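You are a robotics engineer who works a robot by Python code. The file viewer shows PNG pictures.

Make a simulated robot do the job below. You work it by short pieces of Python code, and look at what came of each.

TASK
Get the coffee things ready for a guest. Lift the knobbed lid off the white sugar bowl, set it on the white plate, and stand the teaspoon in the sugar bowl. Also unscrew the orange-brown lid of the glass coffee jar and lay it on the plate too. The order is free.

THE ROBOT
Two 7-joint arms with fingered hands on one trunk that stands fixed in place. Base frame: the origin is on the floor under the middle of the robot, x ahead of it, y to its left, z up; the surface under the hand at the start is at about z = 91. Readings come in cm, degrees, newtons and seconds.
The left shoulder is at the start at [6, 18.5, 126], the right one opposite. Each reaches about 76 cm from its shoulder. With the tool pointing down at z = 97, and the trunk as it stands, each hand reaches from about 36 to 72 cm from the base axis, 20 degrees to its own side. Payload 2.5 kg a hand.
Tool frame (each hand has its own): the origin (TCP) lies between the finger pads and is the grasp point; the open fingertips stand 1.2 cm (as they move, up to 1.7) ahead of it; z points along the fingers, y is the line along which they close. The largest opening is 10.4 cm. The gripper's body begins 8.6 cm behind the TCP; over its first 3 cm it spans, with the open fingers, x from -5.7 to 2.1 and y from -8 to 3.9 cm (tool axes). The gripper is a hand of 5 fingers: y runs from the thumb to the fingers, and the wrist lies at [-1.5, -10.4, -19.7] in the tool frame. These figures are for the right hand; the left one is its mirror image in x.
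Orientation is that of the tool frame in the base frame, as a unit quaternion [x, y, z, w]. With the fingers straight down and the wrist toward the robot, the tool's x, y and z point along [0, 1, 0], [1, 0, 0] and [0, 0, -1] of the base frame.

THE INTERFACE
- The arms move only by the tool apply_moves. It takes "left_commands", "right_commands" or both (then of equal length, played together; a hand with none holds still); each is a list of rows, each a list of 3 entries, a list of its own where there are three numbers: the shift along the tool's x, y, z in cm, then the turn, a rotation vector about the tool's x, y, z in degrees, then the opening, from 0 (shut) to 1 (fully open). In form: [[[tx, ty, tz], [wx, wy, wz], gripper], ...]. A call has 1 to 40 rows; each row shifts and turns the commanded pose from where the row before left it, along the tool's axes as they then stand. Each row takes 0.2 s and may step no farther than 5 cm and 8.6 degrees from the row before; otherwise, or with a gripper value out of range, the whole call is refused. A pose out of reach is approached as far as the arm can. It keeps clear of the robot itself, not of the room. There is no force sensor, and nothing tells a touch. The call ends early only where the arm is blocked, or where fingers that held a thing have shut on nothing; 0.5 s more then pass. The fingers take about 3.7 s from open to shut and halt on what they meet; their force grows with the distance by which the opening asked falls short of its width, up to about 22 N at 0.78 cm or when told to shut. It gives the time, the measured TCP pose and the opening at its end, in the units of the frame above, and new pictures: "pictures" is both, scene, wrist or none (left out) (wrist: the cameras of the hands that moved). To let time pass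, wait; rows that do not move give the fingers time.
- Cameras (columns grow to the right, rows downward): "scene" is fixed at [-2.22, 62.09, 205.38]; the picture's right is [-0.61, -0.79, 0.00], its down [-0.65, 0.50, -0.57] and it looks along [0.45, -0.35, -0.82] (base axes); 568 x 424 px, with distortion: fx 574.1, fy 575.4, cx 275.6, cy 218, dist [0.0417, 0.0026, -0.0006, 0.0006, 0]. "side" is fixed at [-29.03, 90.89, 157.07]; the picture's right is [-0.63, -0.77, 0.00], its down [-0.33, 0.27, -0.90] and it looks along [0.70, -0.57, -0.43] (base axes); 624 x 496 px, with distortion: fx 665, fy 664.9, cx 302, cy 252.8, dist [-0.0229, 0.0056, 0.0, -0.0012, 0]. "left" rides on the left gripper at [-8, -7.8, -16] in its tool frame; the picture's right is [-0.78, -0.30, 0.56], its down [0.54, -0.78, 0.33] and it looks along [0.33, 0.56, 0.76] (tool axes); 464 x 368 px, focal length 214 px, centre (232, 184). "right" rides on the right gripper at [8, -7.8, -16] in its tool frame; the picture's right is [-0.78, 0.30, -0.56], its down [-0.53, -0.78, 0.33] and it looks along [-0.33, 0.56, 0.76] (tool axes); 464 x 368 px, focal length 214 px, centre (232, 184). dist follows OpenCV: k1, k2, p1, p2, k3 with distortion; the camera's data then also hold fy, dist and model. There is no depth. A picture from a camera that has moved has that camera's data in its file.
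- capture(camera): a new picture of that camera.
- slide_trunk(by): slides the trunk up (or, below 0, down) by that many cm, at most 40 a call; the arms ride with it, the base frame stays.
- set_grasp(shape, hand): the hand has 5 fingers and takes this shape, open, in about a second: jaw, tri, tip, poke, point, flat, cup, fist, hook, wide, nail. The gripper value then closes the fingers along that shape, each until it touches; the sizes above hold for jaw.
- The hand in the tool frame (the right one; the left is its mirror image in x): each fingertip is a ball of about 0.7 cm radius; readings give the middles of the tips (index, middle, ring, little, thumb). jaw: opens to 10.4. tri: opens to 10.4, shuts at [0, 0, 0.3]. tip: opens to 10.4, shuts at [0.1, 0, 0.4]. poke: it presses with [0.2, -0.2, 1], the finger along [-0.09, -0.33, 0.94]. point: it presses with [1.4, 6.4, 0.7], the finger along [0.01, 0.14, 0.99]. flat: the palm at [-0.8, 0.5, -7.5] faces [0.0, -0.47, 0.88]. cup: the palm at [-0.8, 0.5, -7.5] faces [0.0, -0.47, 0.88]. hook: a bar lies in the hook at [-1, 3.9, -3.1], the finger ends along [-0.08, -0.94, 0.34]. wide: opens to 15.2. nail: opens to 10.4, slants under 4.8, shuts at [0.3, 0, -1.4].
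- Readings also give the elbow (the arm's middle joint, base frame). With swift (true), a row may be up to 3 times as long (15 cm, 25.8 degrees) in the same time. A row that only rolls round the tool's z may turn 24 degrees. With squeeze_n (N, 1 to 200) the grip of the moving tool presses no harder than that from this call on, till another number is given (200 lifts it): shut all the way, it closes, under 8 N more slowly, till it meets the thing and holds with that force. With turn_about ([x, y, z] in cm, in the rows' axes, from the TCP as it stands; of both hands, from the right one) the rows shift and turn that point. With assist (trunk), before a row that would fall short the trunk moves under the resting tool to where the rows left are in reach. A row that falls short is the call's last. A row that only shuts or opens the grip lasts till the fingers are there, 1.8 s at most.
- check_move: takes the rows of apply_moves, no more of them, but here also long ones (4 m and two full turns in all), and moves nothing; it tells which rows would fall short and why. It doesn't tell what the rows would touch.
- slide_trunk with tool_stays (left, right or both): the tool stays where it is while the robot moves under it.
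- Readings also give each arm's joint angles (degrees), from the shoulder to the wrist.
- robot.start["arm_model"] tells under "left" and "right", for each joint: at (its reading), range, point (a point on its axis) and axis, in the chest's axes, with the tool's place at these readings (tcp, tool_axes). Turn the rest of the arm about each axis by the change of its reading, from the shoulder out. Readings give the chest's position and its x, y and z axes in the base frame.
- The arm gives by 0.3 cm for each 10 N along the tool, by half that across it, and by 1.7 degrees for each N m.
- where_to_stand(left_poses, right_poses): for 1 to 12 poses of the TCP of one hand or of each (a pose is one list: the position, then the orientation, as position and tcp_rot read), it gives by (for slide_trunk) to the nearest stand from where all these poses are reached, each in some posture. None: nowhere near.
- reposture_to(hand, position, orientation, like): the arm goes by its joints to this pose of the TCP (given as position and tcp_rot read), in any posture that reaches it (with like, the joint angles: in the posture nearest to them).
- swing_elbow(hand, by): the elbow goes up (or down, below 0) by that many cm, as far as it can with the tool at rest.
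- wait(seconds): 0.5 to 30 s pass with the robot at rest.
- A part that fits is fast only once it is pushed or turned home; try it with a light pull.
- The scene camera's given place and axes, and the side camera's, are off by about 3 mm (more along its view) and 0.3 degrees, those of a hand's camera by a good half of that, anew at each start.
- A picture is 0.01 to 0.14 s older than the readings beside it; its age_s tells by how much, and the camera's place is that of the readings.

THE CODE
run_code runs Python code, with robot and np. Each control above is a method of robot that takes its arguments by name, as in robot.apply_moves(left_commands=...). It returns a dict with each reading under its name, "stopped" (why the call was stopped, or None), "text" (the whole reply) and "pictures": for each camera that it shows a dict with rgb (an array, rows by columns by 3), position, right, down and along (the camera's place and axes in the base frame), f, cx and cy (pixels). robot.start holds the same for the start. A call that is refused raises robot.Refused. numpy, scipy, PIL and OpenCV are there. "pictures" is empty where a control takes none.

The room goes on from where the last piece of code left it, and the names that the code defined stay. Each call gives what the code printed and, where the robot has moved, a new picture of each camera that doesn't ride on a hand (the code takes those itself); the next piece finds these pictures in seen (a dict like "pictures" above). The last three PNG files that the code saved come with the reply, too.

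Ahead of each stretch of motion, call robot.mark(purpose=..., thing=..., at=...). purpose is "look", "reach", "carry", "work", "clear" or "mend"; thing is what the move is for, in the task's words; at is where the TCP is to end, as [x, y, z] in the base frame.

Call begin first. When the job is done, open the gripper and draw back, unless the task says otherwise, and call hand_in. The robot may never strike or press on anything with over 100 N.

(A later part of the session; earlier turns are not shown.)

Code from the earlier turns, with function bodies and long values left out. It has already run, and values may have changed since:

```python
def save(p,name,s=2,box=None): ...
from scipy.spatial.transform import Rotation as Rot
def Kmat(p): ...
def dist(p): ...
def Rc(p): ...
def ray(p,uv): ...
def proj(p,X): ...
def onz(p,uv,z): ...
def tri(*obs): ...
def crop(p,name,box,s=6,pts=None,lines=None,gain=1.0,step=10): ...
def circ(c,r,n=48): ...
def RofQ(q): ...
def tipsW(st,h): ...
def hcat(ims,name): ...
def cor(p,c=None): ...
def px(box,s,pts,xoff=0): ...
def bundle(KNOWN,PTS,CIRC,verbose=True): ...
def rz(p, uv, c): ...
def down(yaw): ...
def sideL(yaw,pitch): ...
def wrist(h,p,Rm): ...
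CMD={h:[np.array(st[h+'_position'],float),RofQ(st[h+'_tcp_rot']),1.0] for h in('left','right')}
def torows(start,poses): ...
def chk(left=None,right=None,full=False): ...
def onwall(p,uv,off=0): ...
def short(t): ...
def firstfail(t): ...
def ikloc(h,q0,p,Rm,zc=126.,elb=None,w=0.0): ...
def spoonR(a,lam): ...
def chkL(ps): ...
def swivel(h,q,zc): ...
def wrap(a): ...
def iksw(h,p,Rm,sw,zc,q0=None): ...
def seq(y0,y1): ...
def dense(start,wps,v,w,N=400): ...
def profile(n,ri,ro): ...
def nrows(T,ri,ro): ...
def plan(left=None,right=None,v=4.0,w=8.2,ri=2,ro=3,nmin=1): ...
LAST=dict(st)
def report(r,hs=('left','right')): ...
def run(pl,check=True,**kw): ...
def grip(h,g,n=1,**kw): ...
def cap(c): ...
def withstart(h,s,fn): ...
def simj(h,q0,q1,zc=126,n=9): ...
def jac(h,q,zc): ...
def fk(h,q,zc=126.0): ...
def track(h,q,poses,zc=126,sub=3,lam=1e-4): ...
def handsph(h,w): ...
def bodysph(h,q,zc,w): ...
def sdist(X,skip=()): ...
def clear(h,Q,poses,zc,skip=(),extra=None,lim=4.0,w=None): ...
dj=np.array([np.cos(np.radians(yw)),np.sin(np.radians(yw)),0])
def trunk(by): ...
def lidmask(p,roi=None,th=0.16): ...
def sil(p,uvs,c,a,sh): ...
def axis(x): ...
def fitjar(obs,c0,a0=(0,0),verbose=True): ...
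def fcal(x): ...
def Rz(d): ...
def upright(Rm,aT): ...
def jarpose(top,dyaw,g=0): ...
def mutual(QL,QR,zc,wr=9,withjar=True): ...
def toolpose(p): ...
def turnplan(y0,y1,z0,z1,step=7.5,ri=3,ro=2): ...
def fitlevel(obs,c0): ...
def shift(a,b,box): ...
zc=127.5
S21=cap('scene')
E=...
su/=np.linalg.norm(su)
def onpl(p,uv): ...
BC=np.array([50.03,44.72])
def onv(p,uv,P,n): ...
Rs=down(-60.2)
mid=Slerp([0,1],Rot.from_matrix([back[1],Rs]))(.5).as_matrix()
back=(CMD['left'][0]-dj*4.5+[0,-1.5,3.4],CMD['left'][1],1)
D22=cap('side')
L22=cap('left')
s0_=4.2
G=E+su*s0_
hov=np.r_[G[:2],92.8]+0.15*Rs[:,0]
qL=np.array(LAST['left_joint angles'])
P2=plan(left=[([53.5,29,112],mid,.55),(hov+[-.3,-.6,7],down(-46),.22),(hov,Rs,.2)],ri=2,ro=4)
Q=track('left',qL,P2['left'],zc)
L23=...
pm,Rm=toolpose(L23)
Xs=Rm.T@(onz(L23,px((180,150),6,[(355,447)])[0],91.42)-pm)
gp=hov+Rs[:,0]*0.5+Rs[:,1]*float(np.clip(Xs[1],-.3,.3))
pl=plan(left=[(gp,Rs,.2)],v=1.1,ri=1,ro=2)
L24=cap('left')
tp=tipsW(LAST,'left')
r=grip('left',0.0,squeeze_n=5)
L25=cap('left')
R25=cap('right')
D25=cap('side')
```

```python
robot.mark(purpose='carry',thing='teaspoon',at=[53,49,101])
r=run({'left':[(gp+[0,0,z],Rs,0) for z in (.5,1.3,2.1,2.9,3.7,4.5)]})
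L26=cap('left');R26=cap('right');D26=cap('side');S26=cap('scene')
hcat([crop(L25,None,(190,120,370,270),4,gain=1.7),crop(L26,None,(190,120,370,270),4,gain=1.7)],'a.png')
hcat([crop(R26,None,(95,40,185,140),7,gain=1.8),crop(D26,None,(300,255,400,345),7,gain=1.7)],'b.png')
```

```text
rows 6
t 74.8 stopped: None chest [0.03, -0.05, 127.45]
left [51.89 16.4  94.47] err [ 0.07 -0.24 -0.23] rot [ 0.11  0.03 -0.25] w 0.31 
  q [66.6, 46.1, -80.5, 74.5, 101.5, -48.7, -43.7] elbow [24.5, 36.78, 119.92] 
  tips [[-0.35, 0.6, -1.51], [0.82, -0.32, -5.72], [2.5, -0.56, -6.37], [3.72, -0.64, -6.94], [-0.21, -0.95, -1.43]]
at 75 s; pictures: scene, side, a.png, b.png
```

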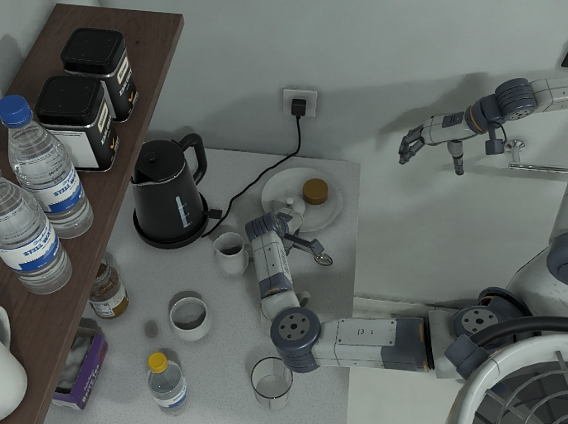

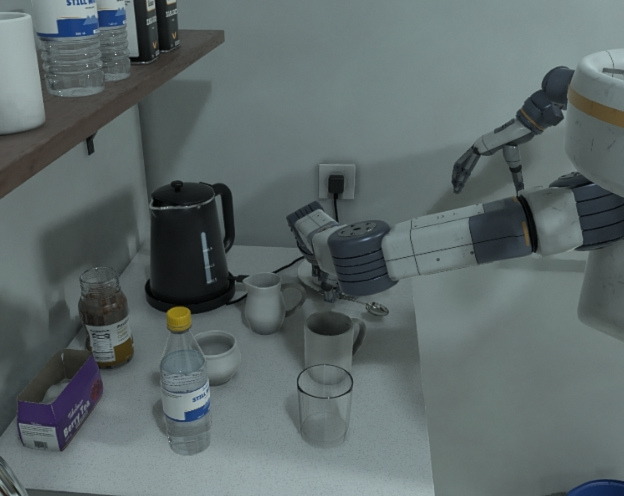

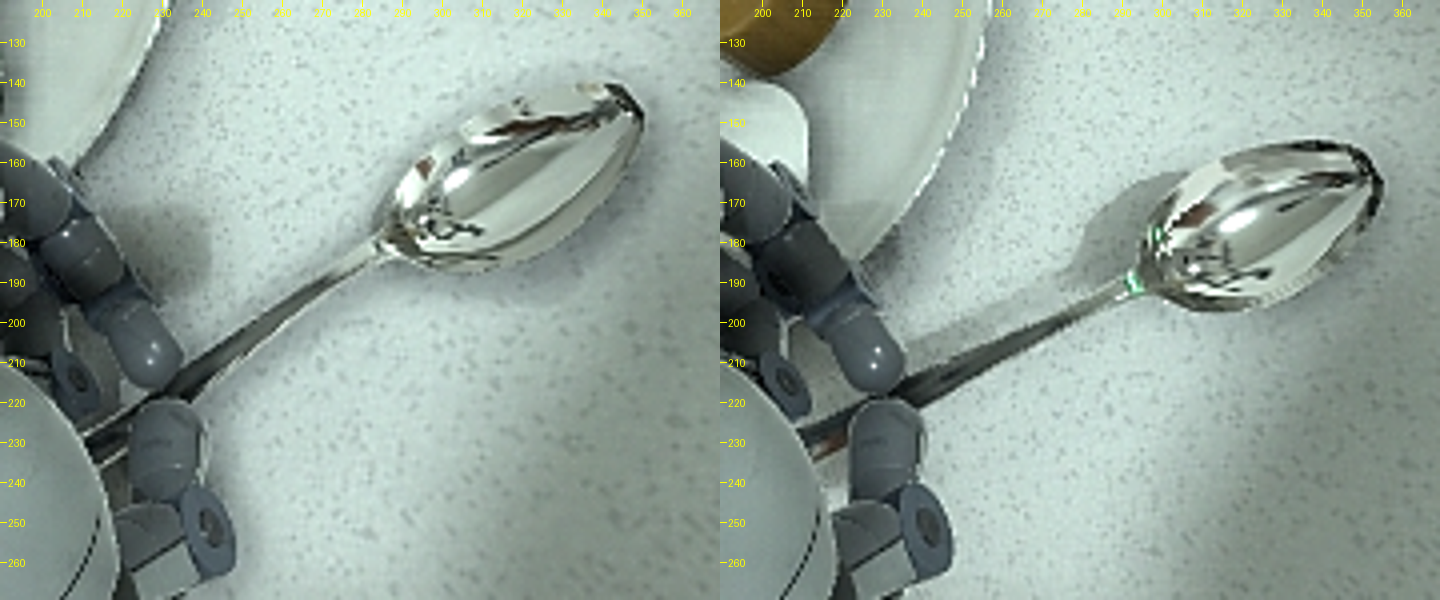

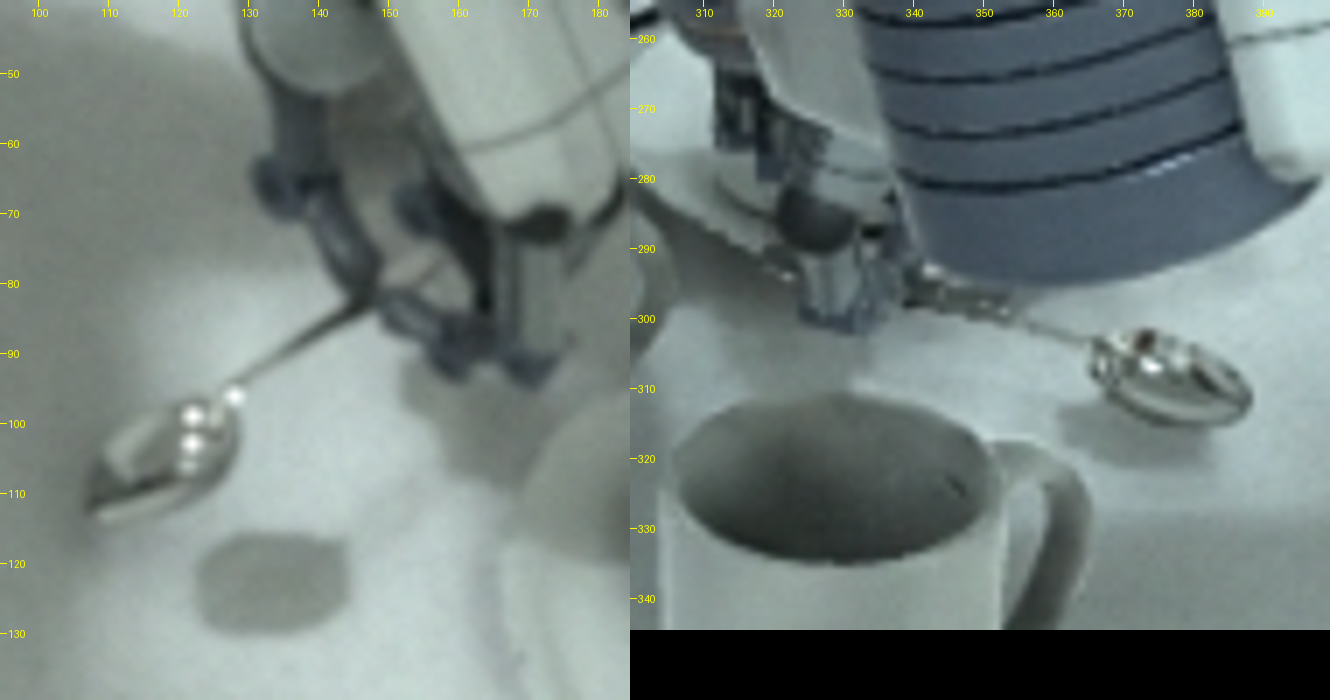

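```python
r=robot.wait(seconds=1.0);report(r,['left'])
L27=cap('left');R27=cap('right');D27=cap('side');S27=cap('scene')
hcat([crop(L26,None,(190,120,370,270),4,gain=1.7),crop(L27,None,(190,120,370,270),4,gain=1.7)],'a.png')
hcat([crop(p,None,(208,195,258,245),10,gain=2.4) for p in(L25,L26,L27)],'b.png')
hcat([crop(R27,None,(95,50,185,130),7,gain=1.8),crop(D27,None,(315,270,400,330),7,gain=1.7),crop(S27,None,(300,240,345,275),8,gain=1.7)],'c.png')
```

```text
t 75.8 stopped: None chest [0.03, -0.05, 127.45]
left [51.9  16.4  94.45] err [ 0.08 -0.24 -0.25] rot [ 0.08  0.14 -0.25] w 0.31 
  q [66.6, 46.1, -80.5, 74.4, 101.5, -48.7, -43.8] elbow [24.5, 36.78, 119.92] 
  tips [[-0.35, 0.6, -1.51], [0.82, -0.32, -5.72], [2.5, -0.56, -6.37], [3.72, -0.64, -6.94], [-0.21, -0.95, -1.43]]
at 76 s; pictures: scene, side, a.png, b.png, c.png
```

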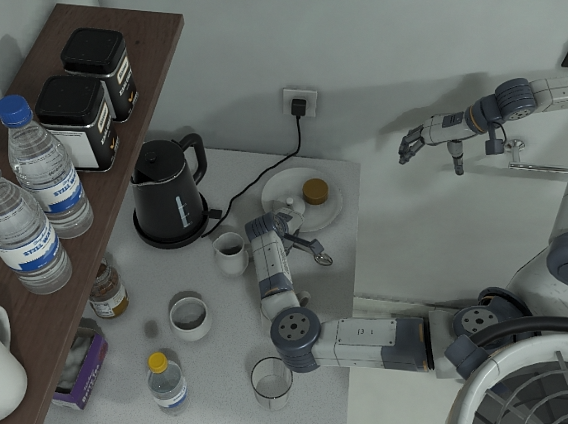

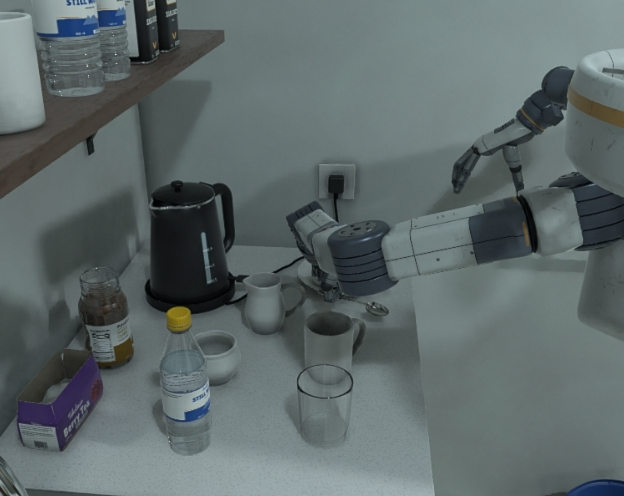

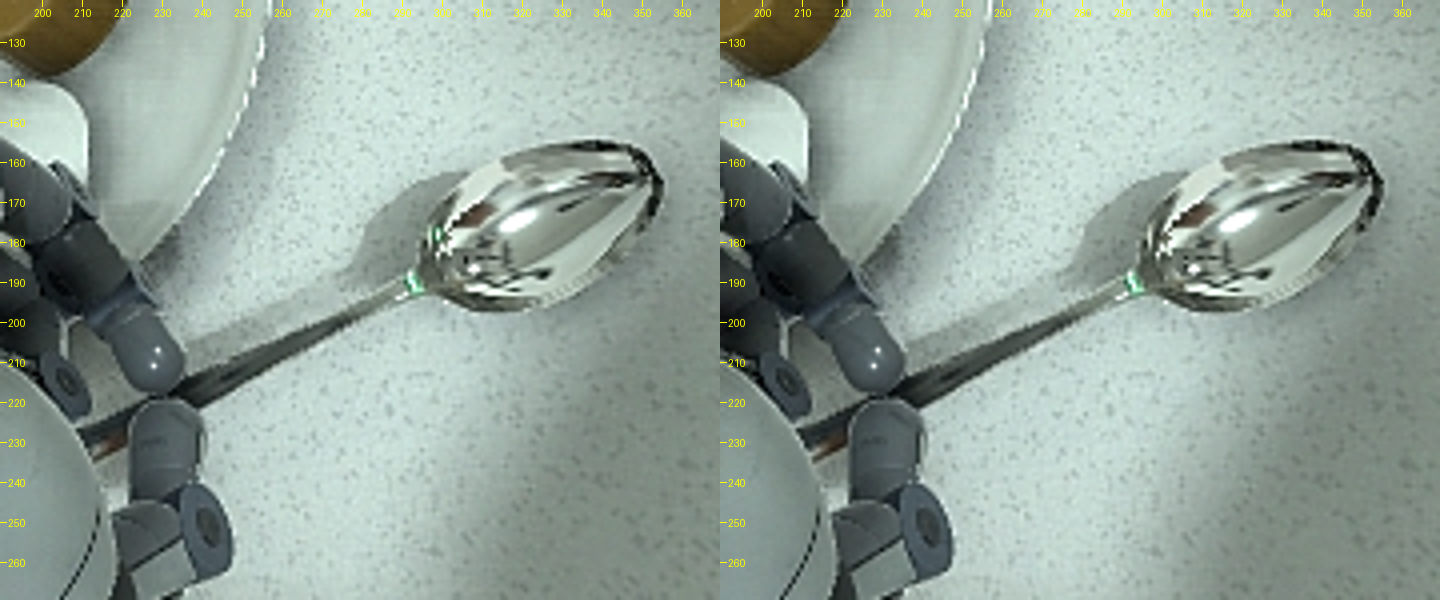

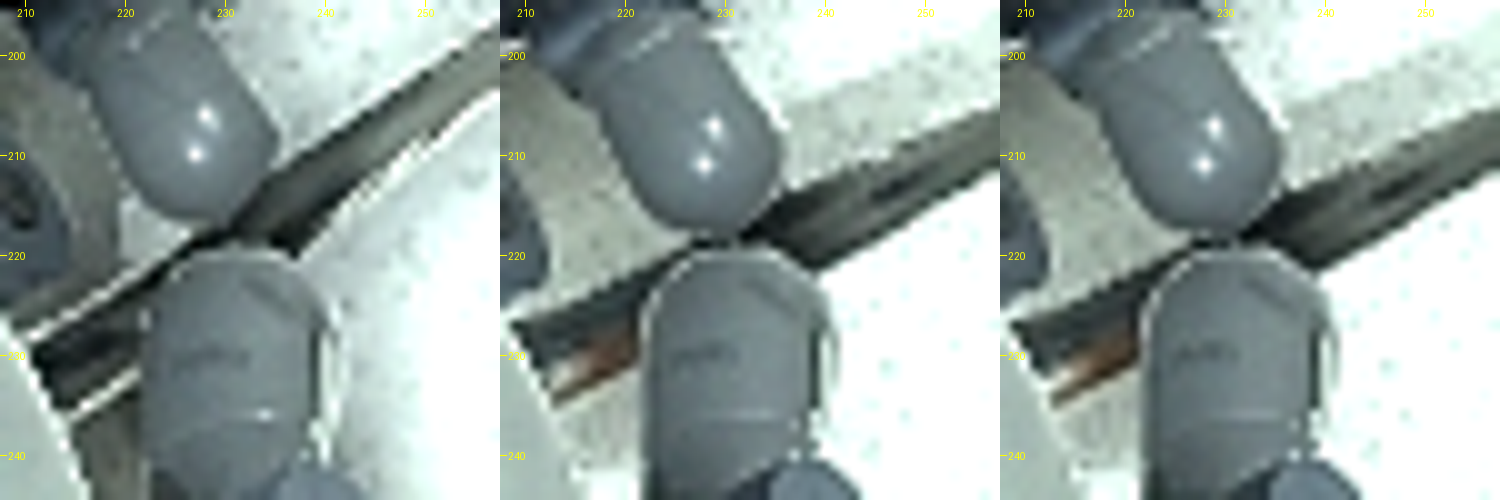

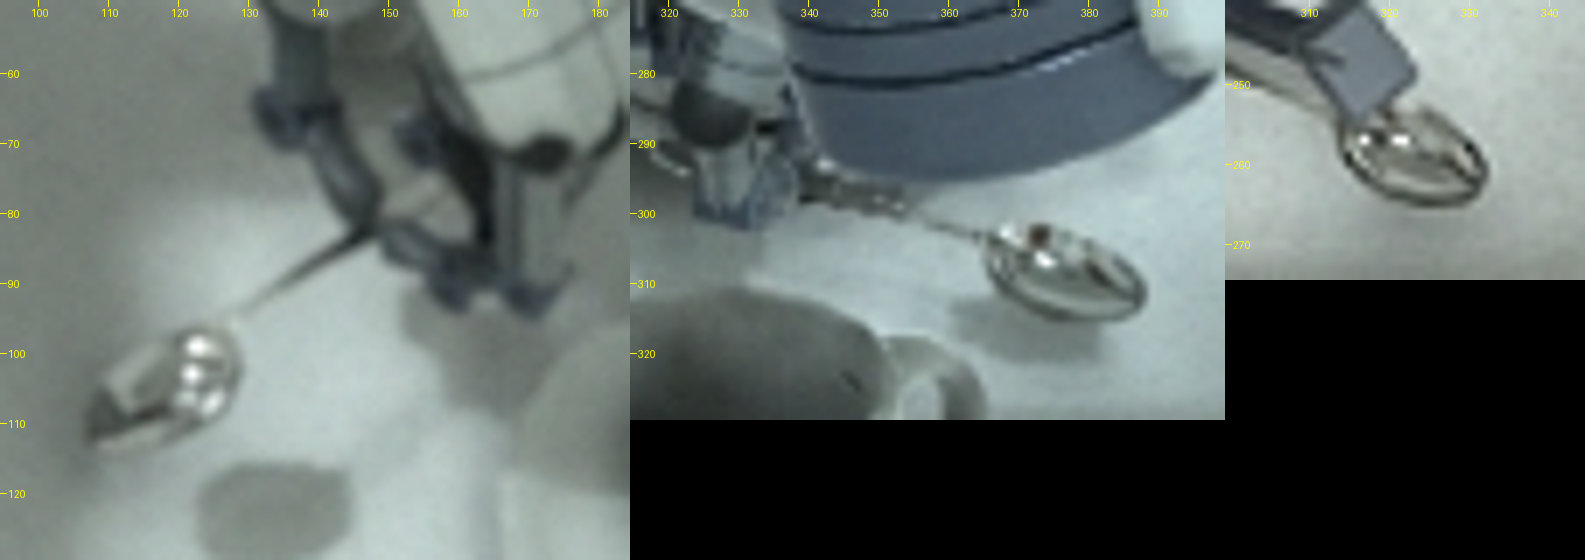

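```python
X,e=tri((L27,(354,160.9)),(D27,(388.4,311.6)),(S27,(332.4,261.8)),(R27,(107.2,112.3)));pm,Rm=toolpose(L27);tipT=Rm.T@(X-pm);print(X,e,pm,tipT)
X2,e=tri((L27,(292.7,189.7)),(D27,(364.5,303.5)),(R27,(127.5,95.8)));neckT=Rm.T@(X2-pm);print(X2,e,neckT)
pinT=np.array([-.3,-.2,-1.15]);ch=pinT-tipT;print(np.linalg.norm(ch),ch/np.linalg.norm(ch));ch/=np.linalg.norm(ch)
def handsph(h,w):
    s=[(-.2,-(w/2+.75),-1.45,.8),(-.2,-(w/2+3),-2.2,1.1),(-.3,-3.8,-5.5,1.5),(-.3,-3.8,-9,2.0)]
    s+=[(-.35,w/2+.7,-1.45,.8),(-.8,4.6,-2.9,1.05),(-1.3,3.8,-7,1.3)]
    for x,xk,z in[(.9,.6,-2.8),(2.5,2.5,-3.3),(4,4.5,-4)]: s+=[(x,0,z-.5,1),(x,3,z,1.05),(xk,3.8,-7,1.3)]
    s+=[(x,1,-8.8,1.9) for x in(-.4,1.7,3.8)]+[(x,-2.5,-10.8,2.5) for x in(.2,3)]
    s+=[(1.5,-5.8,-13.6,3.9),(1.5,-8,-16.5,3.2),(1.5,-10.45,-19.7,4.8),(-8.5,-8.6,-17.1,2.4),(-4.5,-8.3,-16.8,1.0)]
    s=np.array(s,float)
    if h=='right': s[:,0]*=-1
    return s
hs=handsph('left',.3);out=[]
for a in range(20,121,5):
  for lam in (24,28,32,36):
    for roll in (-15,-7.5,0,7.5,15):
        Ri=spoonR(a,lam)@Rot.from_euler('z',roll,degrees=True).as_matrix();c=Ri@ch;lean=np.degrees(np.arccos(c[2]))
        p=np.r_[BC,91.7]-Ri@tipT;B=p+hs[:,:3]@Ri.T
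        d={k:(v-hs[:,3]).min() for k,v in sdist(B,('bowl',)).items()};k=min(d,key=d.get)
        out.append((round(d[k],1),k,a,lam,roll,round(lean),(p+Ri@hs[-2,:3]).round(1).tolist()))
for mx in (22,26,30):
    print(mx);[print('  ',o) for o in sorted([o for o in out if o[5]<=mx],reverse=True)[:7]]
```

```text
[42.23 11.85 94.48] [0.16, 0.09, 0.17, 0.25] [51.67501108 16.48925379 94.55467094] [-10.50481754  -0.61539901   0.08110686]
[46.32 14.11 95.24] [0.1, 0.04, 0.1] [-5.83271996 -0.56644055 -0.68204926]
10.287199886298845 [ 0.99199176  0.04038018 -0.11967366]
22
   (np.float64(2.6), 'mug', 110, 24, 7.5, 20, [47.8, 28.5, 101.5])
   (np.float64(2.6), 'mug', 110, 24, -15, 21, [47.7, 27.1, 98.6])
   (np.float64(2.5), 'mug', 110, 24, -7.5, 18, [47.6, 27.5, 99.6])
   (np.float64(2.4), 'mug', 110, 24, 0, 17, [47.6, 28.0, 100.5])
   (np.float64(2.4), 'jug', 115, 28, -7.5, 22, [48.8, 27.9, 100.6])
   (np.float64(2.3), 'jug', 115, 28, 0, 21, [48.8, 28.4, 101.5])
   (np.float64(2.2), 'mug', 110, 28, 0, 21, [47.4, 28.6, 101.5])
26
   (np.float64(3.0), 'mug', 110, 24, 15, 24, [48.1, 29.0, 102.3])
   (np.float64(2.9), 'bottletop', 20, 24, 15, 24, [34.4, 46.7, 102.3])
   (np.float64(2.7), 'jug', 115, 32, 0, 25, [48.5, 29.1, 102.5])
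   (np.float64(2.6), 'mug', 110, 28, 7.5, 23, [47.5, 29.2, 102.4])
   (np.float64(2.6), 'mug', 110, 24, 7.5, 20, [47.8, 28.5, 101.5])
   (np.float64(2.6), 'mug', 110, 24, -15, 21, [47.7, 27.1, 98.6])
   (np.float64(2.6), 'jug', 115, 32, -7.5, 26, [48.6, 28.5, 101.6])
30
   (np.float64(3.8), 'glass', 55, 32, 15, 30, [37.0, 38.6, 104.2])
   (np.float64(3.7), 'jug', 115, 36, 7.5, 30, [48.2, 30.5, 104.3])
   (np.float64(3.7), 'glass', 55, 36, 7.5, 30, [36.8, 39.2, 104.3])
   (np.float64(3.6), 'bottletop', 30, 32, 15, 30, [35.7, 44.7, 104.2])
   (np.float64(3.5), 'mug', 110, 32, 15, 30, [47.5, 30.6, 104.2])
   (np.float64(3.5), 'mug', 60, 36, 7.5, 30, [37.3, 38.1, 104.3])
   (np.float64(3.5), 'glass', 35, 32, 15, 30, [35.7, 43.5, 104.2])
at 76 s; pictures: none, as the robot has not moved
```

```python
def SR(a,lam,roll=0): return spoonR(a,lam)@Rot.from_euler('z',roll,degrees=True).as_matrix()
def bytip(t,Rm,g=0): return (np.array(t,float)-Rm@tipT,Rm,g)
Ri=SR(58,33,4);c=Ri@ch;lv=c*[1,1,0];lv/=np.linalg.norm(lv);tipF=np.r_[BC,91.6]+0.4*lv;print(np.degrees(np.arccos(c[2])),lv,tipF)
spS=np.array([[*(tipT+ch*t+[0,0,dz_]),r] for t,dz_,r in[(.7,.2,.8),(2.3,.3,1.55),(5,0,.4),(7,0,.4),(14,.3,.5)]])
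qL=np.array(LAST['left_joint angles'])
tipH=np.r_[BC,99.3]-0.6*lv
P3=plan(left=[bytip([45,15,96.3],SR(33,62,1)),bytip([47,26,99.3],SR(43,42,3)),bytip(tipH,Ri)],v=2.8,w=6,ri=3,ro=4)
P4=withstart('left',P3['left'][-1],lambda:plan(left=[bytip(tipF,Ri)],v=1.5))
al=P3['left']+P4['left'];Q=track('left',qL,al,zc,sub=6)
for ps,q in zip(al,Q): print(ps[0].round(1),(ps[0]+ps[1]@tipT).round(1),q.round(0))
print(clear('left',Q,al,zc,extra=spS,w=.3),firstfail(chk(left=al)))
print(clear('left',Q[:len(P3['left'])],P3['left'],zc,extra=spS,w=.3))
```

```text
26.779854741269027 [0.7200997  0.69387061 0.        ] [50.31803988 44.99754824 91.6       ]
[51.9 16.6 95. ] [42.5 11.9 94.7] [ 67.  47. -81.  76. 100. -48. -42.]
[52.2 16.7 95.7] [42.8 12.  94.9] [ 68.  48. -82.  80.  96. -46. -39.]
[52.4 17.  96.7] [43.2 12.3 95.1] [ 70.  50. -83.  84.  90. -44. -34.]
[52.8 17.5 98.1] [43.7 12.8 95.4] [ 72.  53. -84.  90.  82. -42. -28.]
[53.  18.2 99.4] [44.3 13.6 95.7] [ 73.  55. -85.  96.  73. -41. -22.]
[ 53.2  19.  100.8] [44.8 14.6 96.1] [ 73.  58. -85. 101.  63. -41. -16.]
[ 53.2  20.2 102.2] [45.3 15.9 96.7] [ 73.  60. -84. 106.  54. -43. -10.]
[ 53.1  22.2 103.9] [45.8 18.1 97.5] [ 73.  63. -83. 110.  47. -44.  -7.]
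[ 53.   24.5 105.3] [46.2 20.5 98.4] [ 73.  67. -83. 112.  43. -45.  -5.]
[ 52.9  27.  106.4] [46.5 23.  99. ] [ 73.  70. -82. 114.  40. -45.  -5.]
[ 52.9  29.6 107.1] [46.9 25.7 99.3] [ 73.  73. -82. 114.  36. -45.  -4.]
[ 52.9  32.3 107.4] [47.4 28.4 99.3] [ 72.  75. -82. 114.  33. -43.  -3.]
[ 52.9  34.9 107.6] [47.8 31.1 99.3] [ 71.  78. -82. 112.  31. -42.  -2.]
[ 53.   37.6 107.8] [48.1 33.7 99.3] [ 71.  79. -82. 110.  30. -40.  -3.]
[ 53.2  40.3 107.9] [48.4 36.4 99.4] [ 71.  80. -82. 107.  31. -38.  -4.]
[ 53.3  43.  108. ] [48.8 39.  99.4] [ 71.  81. -82. 103.  32. -36.  -5.]
[ 53.5  45.1 108.1] [49.1 41.1 99.4] [ 71.  82. -82. 100.  32. -35.  -6.]
[ 53.6  46.7 108.1] [49.3 42.7 99.4] [ 71.  82. -83.  98.  33. -33.  -7.]
[ 53.7  47.8 108.1] [49.5 43.8 99.3] [ 71.  82. -83.  96.  33. -32.  -8.]
[ 53.7  48.4 108.1] [49.6 44.3 99.3] [ 71.  82. -83.  95.  33. -32.  -8.]
[ 53.8  48.4 107.6] [49.6 44.3 98.8] [ 70.  81. -83.  95.  31. -31.  -7.]
[ 53.8  48.5 106.7] [49.7 44.4 97.9] [ 69.  81. -83.  94.  29. -30.  -4.]
[ 54.   48.6 105.3] [49.9 44.6 96.5] [ 67.  80. -83.  92.  26. -29.  -1.]
[ 54.1  48.7 103.9] [50.  44.7 95.1] [ 65.  79. -84.  91.  22. -27.   3.]
[ 54.2  48.9 102.5] [50.1 44.8 93.7] [ 63.  77. -83.  89.  18. -26.   6.]
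[ 54.3  49.  101.4] [50.2 44.9 92.6] [ 61.  76. -83.  87.  15. -25.   9.]
[ 54.4  49.  100.7] [50.3 45.  92. ] [ 60.  76. -83.  86.  13. -24.  11.]
[ 54.4  49.  100.4] [50.3 45.  91.6] [ 59.  75. -83.  85.  12. -24.  12.]
{'jh0': (3.0, 'thumb', 3), 'jh1': (3.0, 'thumb', 4), 'counter': (0.3, 'load', 27), 'jh2': (3.9, 'load', 10), 'jug': (3.4, 'load', 11), 'bowl': (-4.5, 'load', 25), 'mug': (3.0, 'camera', 27), 'glass': (3.1, 'camera', 27)} None
{'jh0': (3.0, 'thumb', 3), 'jh1': (3.0, 'thumb', 4), 'counter': (2.2, 'load', 0), 'jh2': (3.9, 'load', 10), 'jug': (3.4, 'load', 11), 'bowl': (1.5, 'load', 18)}
at 76 s; pictures: scene, side
```

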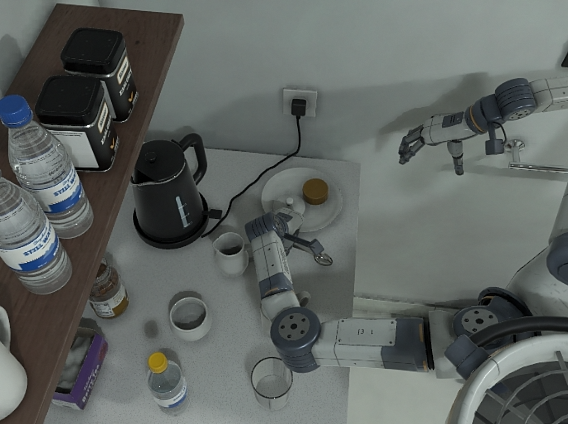

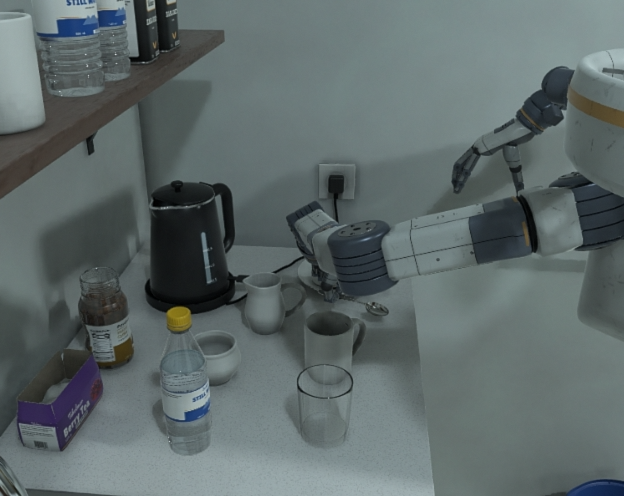

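```python
tipH=np.r_[BC,99.6]-0.6*lv
P3=plan(left=[bytip([45,15,96.5],SR(33,62,1)),bytip([47.1,28,100.8],SR(45,40,3)),bytip(tipH,Ri)],v=2.8,w=6,ri=3,ro=4)
robot.mark(purpose='carry',thing='teaspoon',at=bytip(tipF,Ri)[0].round(1).tolist())
r=run(P3)
L28=cap('left');D28=cap('side');S28=cap('scene');pm,Rm=toolpose(L28);tt=[pm+Rm@tipT,pm+Rm@neckT,pm+Rm@pinT];print(tt[0])
hcat([crop(L27,None,(190,100,420,270),3,gain=1.7,step=20),crop(L28,None,(190,100,420,270),3,gain=1.7,step=20,lines=[circ([*BC,97.45],3.85)])],'a.png')
hcat([crop(D28,None,(150,230,300,400),5,gain=1.7,pts=tt),crop(S28,None,(130,240,250,350),6,gain=1.7,pts=tt)],'b.png')
```

```text
rows 20
t 80.1 stopped: None chest [0.04, -0.05, 127.43]
left [ 54.05  48.24 108.07] err [ 0.33 -0.11 -0.33] rot [-0.19 -0.04 -0.12] w 0.26 
  q [69.2, 81.2, -80.6, 95.0, 32.5, -31.9, -8.0] elbow [11.74, 44.84, 125.79] 
  tips [[-0.48, 0.65, -1.42], [0.82, -0.32, -5.72], [2.5, -0.56, -6.37], [3.72, -0.64, -6.94], [-0.21, -0.95, -1.43]]
[49.84917661 44.11177016 99.34740843]
at 80 s; pictures: scene, side, a.png, b.png
```

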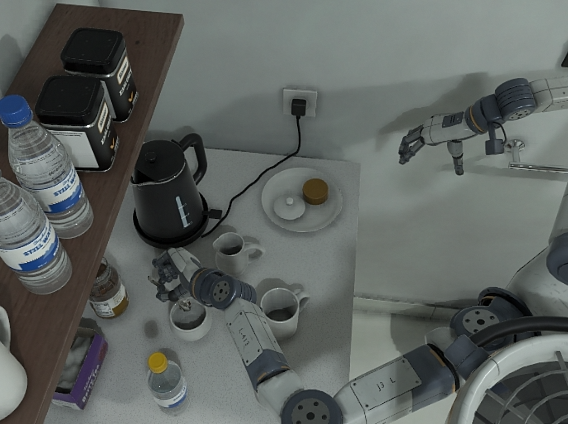

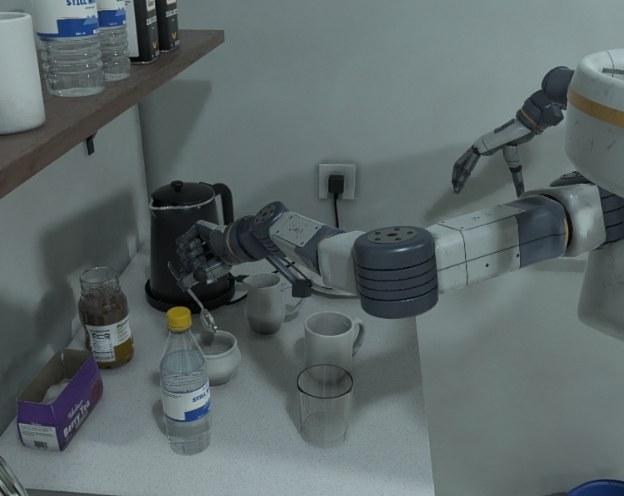

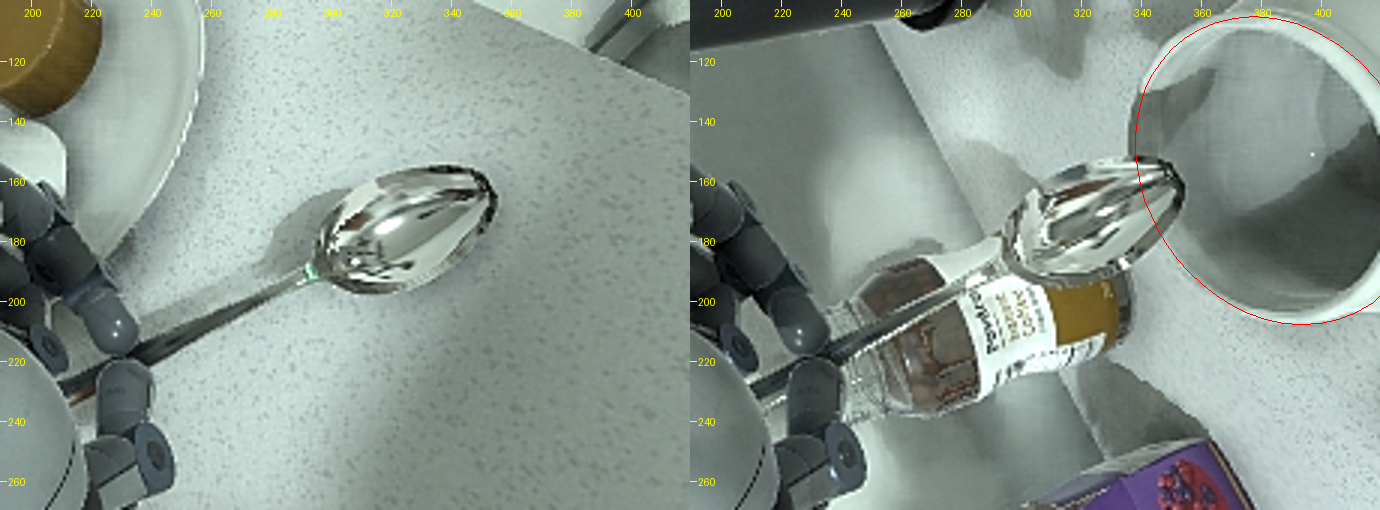

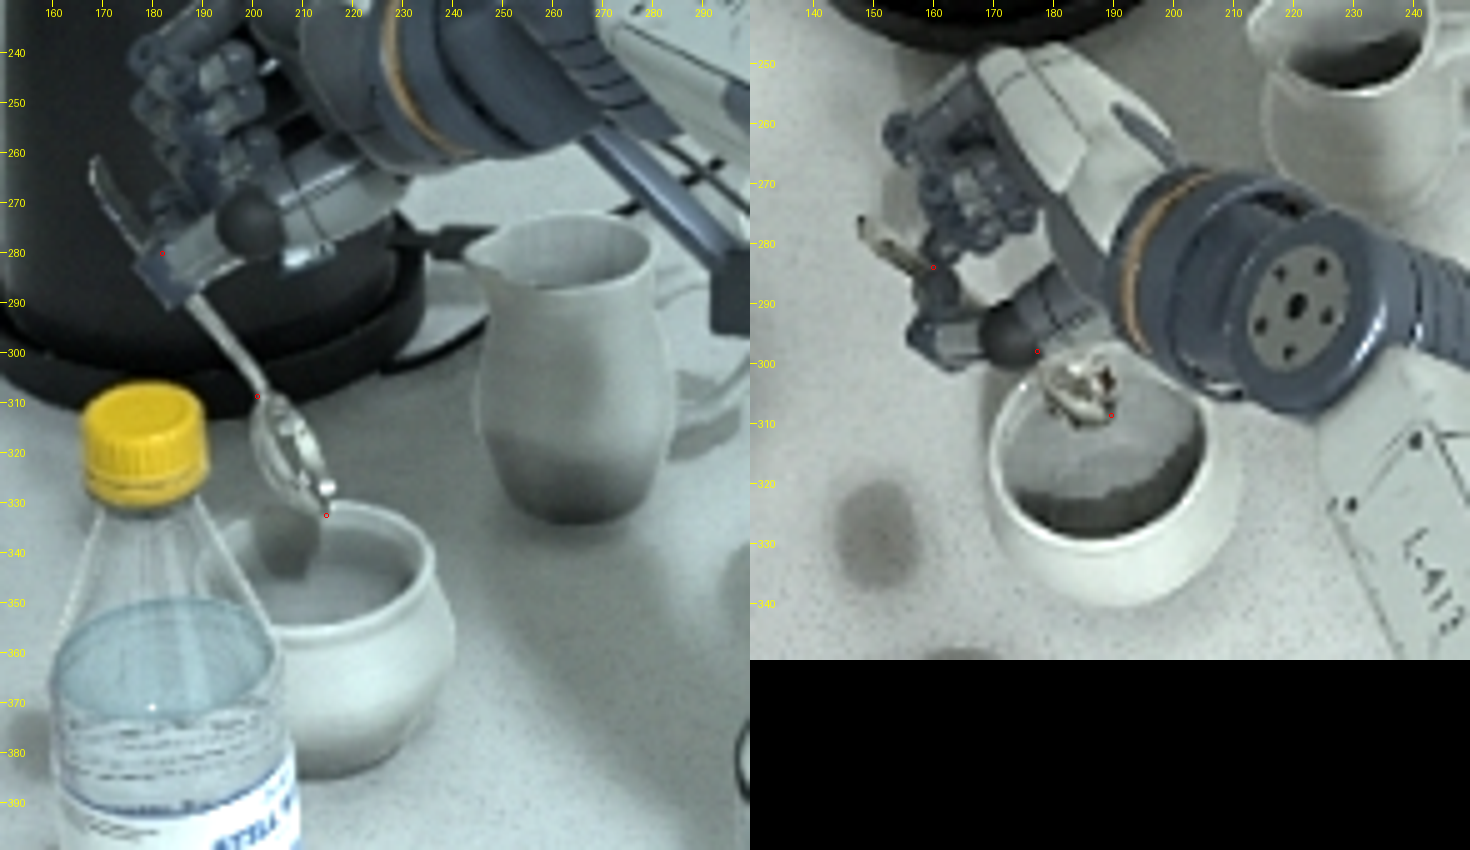

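```python
X,e=tri((L28,(353.3,157.8)),(D28,(215.3,331.6)));print(X,e,proj(S28,[X]))
X2,e=tri((L28,(291.5,188.3)),(D28,(201.8,308)));print(X2,e)
X3,e=tri((S28,(147.5,275.5)),(D28,(168.3,261)));print('end',X3,e,np.linalg.norm(X3-X),np.degrees(np.arccos((X3-X)[2]/np.linalg.norm(X3-X))))
crop(L28,'a.png',(290,80,464,240),6,gain=1.6,lines=[circ([*BC,97.45],3.45),circ([*BC,91.5],2.8)])
crop(S21,'b.png',(160,285,220,345),12,gain=1.75)
```

```text
[49.86 43.99 99.49] [0.01, 0.01] [[190.1702377 307.9874572]]
[ 51.16  45.37 103.82] [0.05, 0.05]
end [ 54.28  48.75 111.88] [0.0, 0.0] 13.989499633653807 27.666622079334775
at 80 s; pictures: a.png, b.png
```

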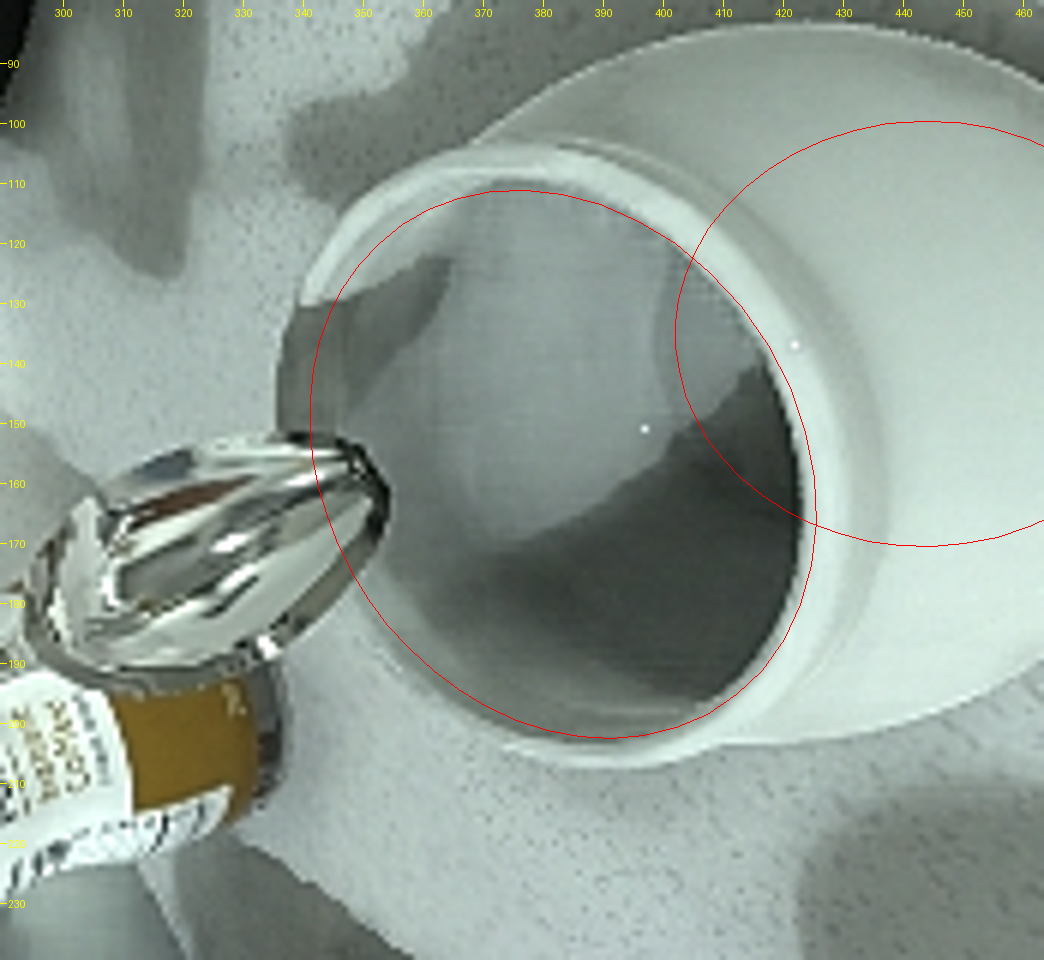

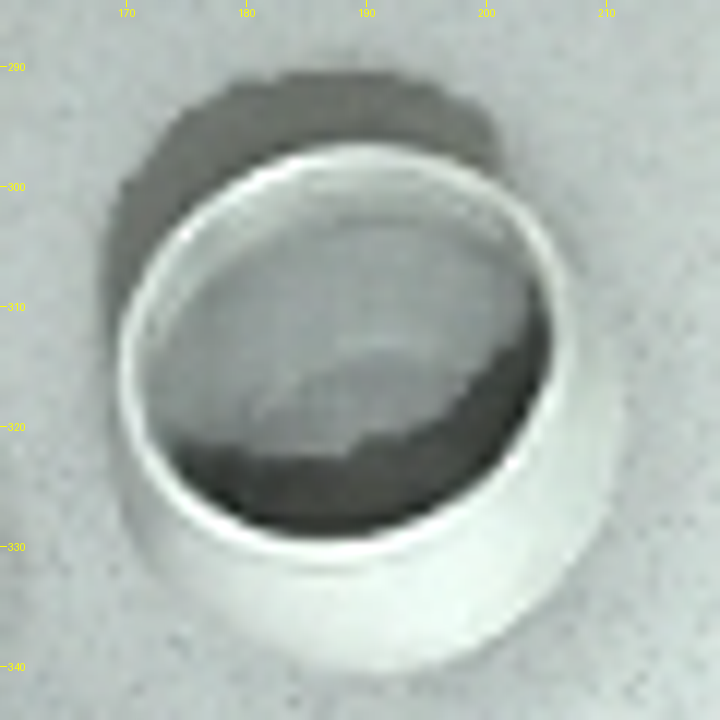

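```python
pin_=CMD['left'][0]+[0.39,0.95,-7.88]
r=run(plan(left=[(pin_,Ri,0)],v=1.6,ri=1,ro=4))
L29=cap('left');D29=cap('side');S29=cap('scene')
hcat([crop(L28,None,(190,100,420,270),3,gain=1.7,step=20),crop(L29,None,(190,100,420,270),3,gain=1.7,step=20,lines=[circ([*BC,97.45],3.85)])],'a.png')
hcat([crop(D29,None,(150,260,340,410),4,gain=1.7,step=20),crop(S29,None,(140,270,225,350),8,gain=1.7)],'b.png')
hcat([crop(L28,None,(205,175,305,245),7,gain=1.7),crop(L29,None,(205,175,305,245),7,gain=1.7)],'c.png')
```

```text
rows 8
t 82.2 stopped: None chest [0.02, -0.05, 127.45]
left [ 54.27  49.04 100.34] err [ 0.16 -0.26 -0.18] rot [-0.07 -0.04 -0.03] w 0.26 
  q [60.2, 75.6, -84.0, 85.5, 11.0, -23.6, 13.3] elbow [13.52, 44.26, 123.41] 
  tips [[-0.48, 0.65, -1.42], [0.82, -0.32, -5.72], [2.5, -0.56, -6.37], [3.72, -0.64, -6.94], [-0.21, -0.95, -1.43]]
at 82 s; pictures: scene, side, a.png, b.png, c.png
```

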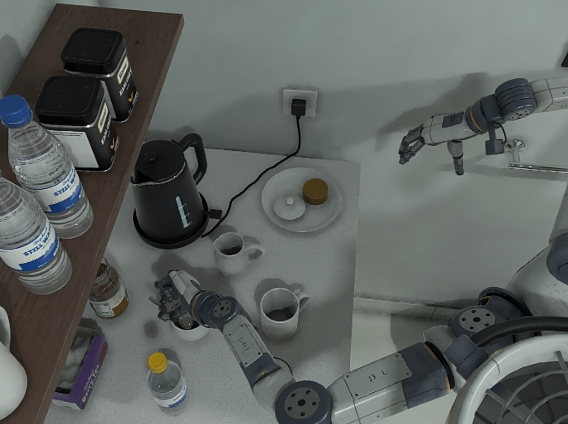

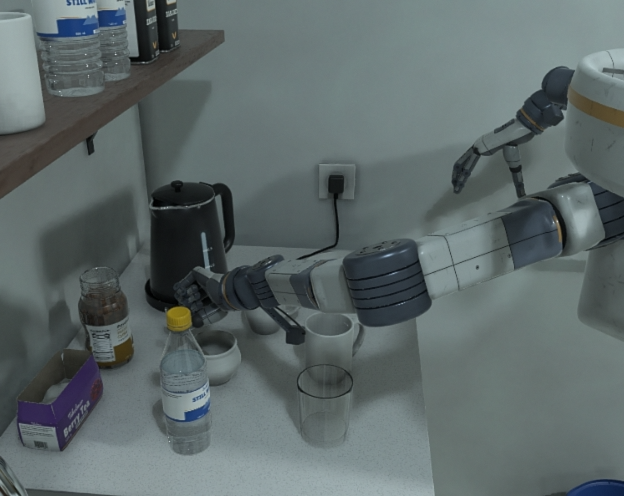

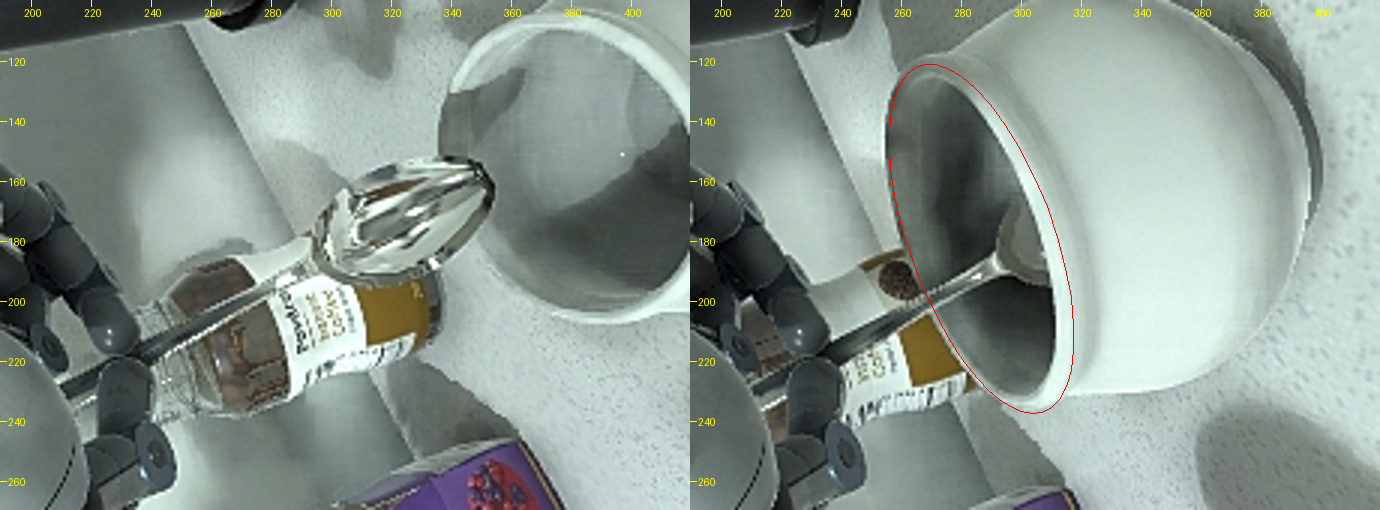

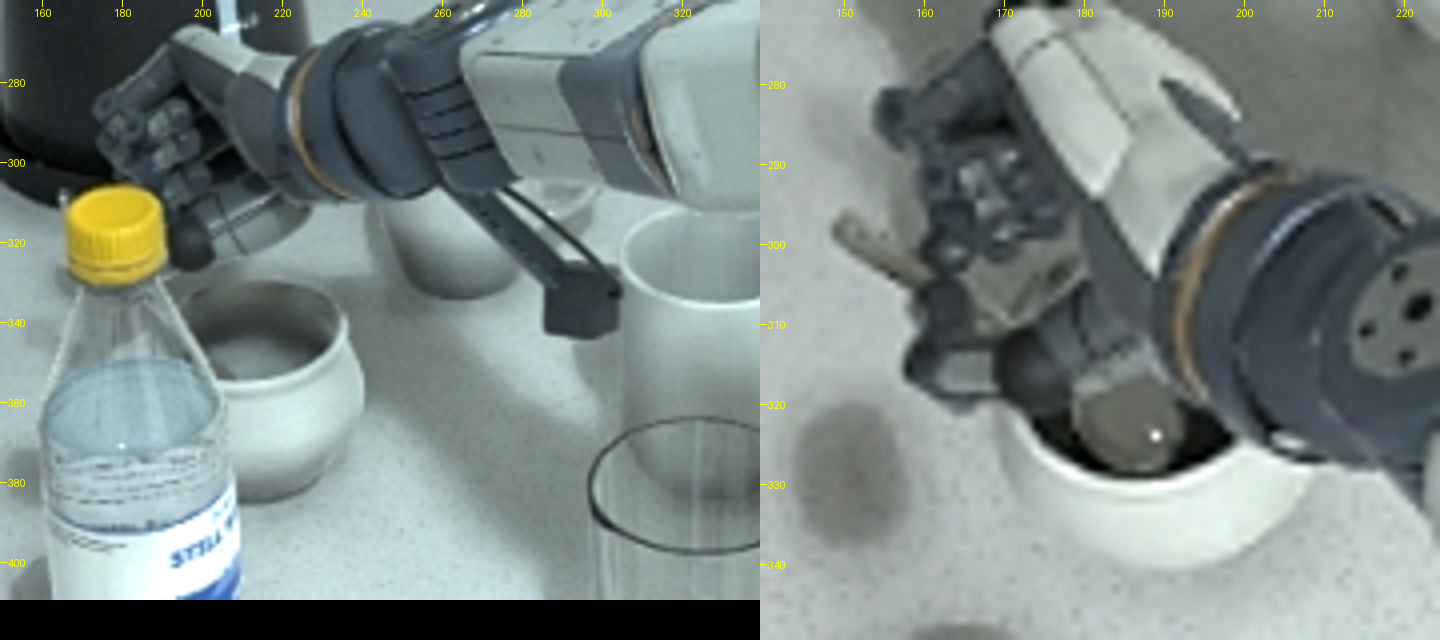

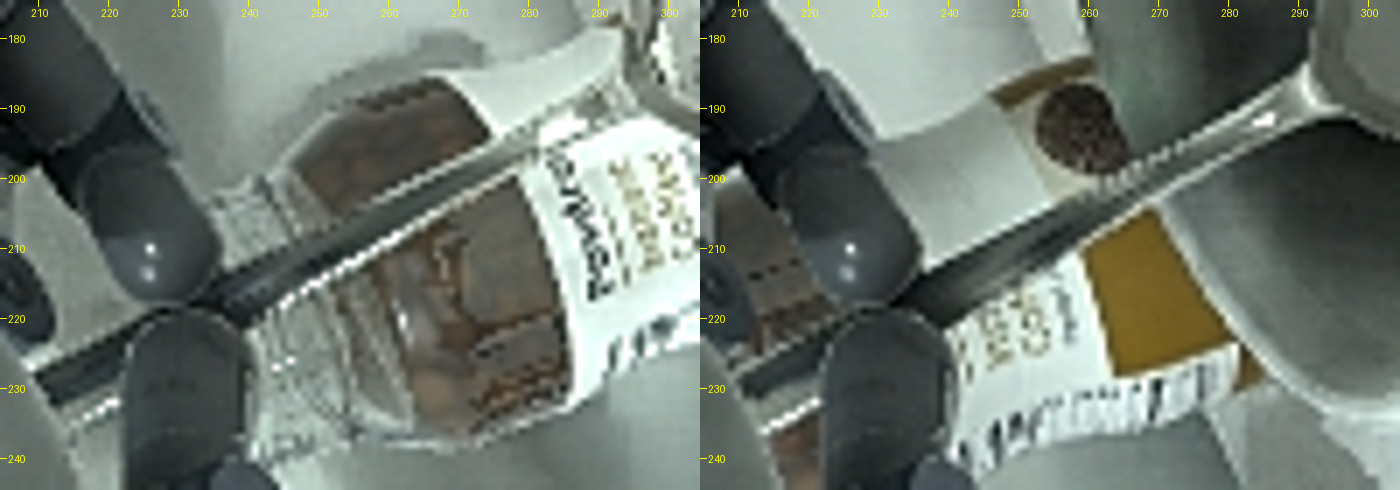

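```python
pend=pin_+np.array([-9,-10,15.])
robot.mark(purpose='clear',thing='teaspoon',at=pend.round(1).tolist())
r=grip('left',0.34)
L30=cap('left');S30=cap('scene')
hcat([crop(L29,None,(190,100,420,270),3,gain=1.7,step=20),crop(L30,None,(190,100,420,270),3,gain=1.7,step=20)],'a.png')
hcat([crop(S29,None,(135,270,225,350),8,gain=1.7),crop(S30,None,(135,270,225,350),8,gain=1.7)],'b.png')
P5=plan(left=[(pin_-Ri[:,2]*3+[0,0,1.5],Ri,.4),(pend,SR(55,42,2),1)],v=2.6,ri=3,ro=4)
Q=track('left',LAST['left_joint angles'],P5['left'],zc,sub=6);print(len(Q),Q.round(0),clear('left',Q,P5['left'],zc),firstfail(chk(**P5)))
```

```text
rows 1
t 83.6 stopped: None chest [0.03, -0.05, 127.45]
left [ 54.19  49.05 100.22] err [ 0.08 -0.25 -0.3 ] rot [-0.14 -0.01 -0.21] w 3.49 
  q [60.1, 75.5, -84.0, 85.6, 10.9, -23.6, 13.4] elbow [13.55, 44.02, 123.61] 
  tips [[-0.16, 2.45, -1.3], [0.81, -0.46, -4.77], [2.49, -0.58, -5.71], [3.74, -0.65, -6.29], [-0.24, -2.57, -1.57]]
12 [[ 61.  77. -84.  88.  12. -25.  12.]
 [ 62.  78. -84.  91.  14. -27.  11.]
 [ 64.  80. -84.  95.  16. -30.   9.]
 [ 66.  83. -84. 101.  20. -33.   6.]
 [ 68.  85. -83. 106.  25. -37.   3.]
 [ 70.  87. -81. 111.  30. -40.  -1.]
 [ 72.  90. -79. 115.  36. -43.  -4.]
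 [ 74.  92. -77. 119.  42. -46.  -7.]
 [ 76.  93. -75. 121.  46. -48.  -8.]
 [ 77.  94. -74. 123.  49. -50.  -9.]
 [ 78.  95. -73. 125.  51. -52. -10.]
 [ 78.  95. -73. 125.  52. -52. -10.]] {'bowl': (3.2, 'finger', 0), 'mug': (3.4, 'camera', 0), 'glass': (3.0, 'camera', 0)} None
at 84 s; pictures: scene, side, a.png, b.png
```

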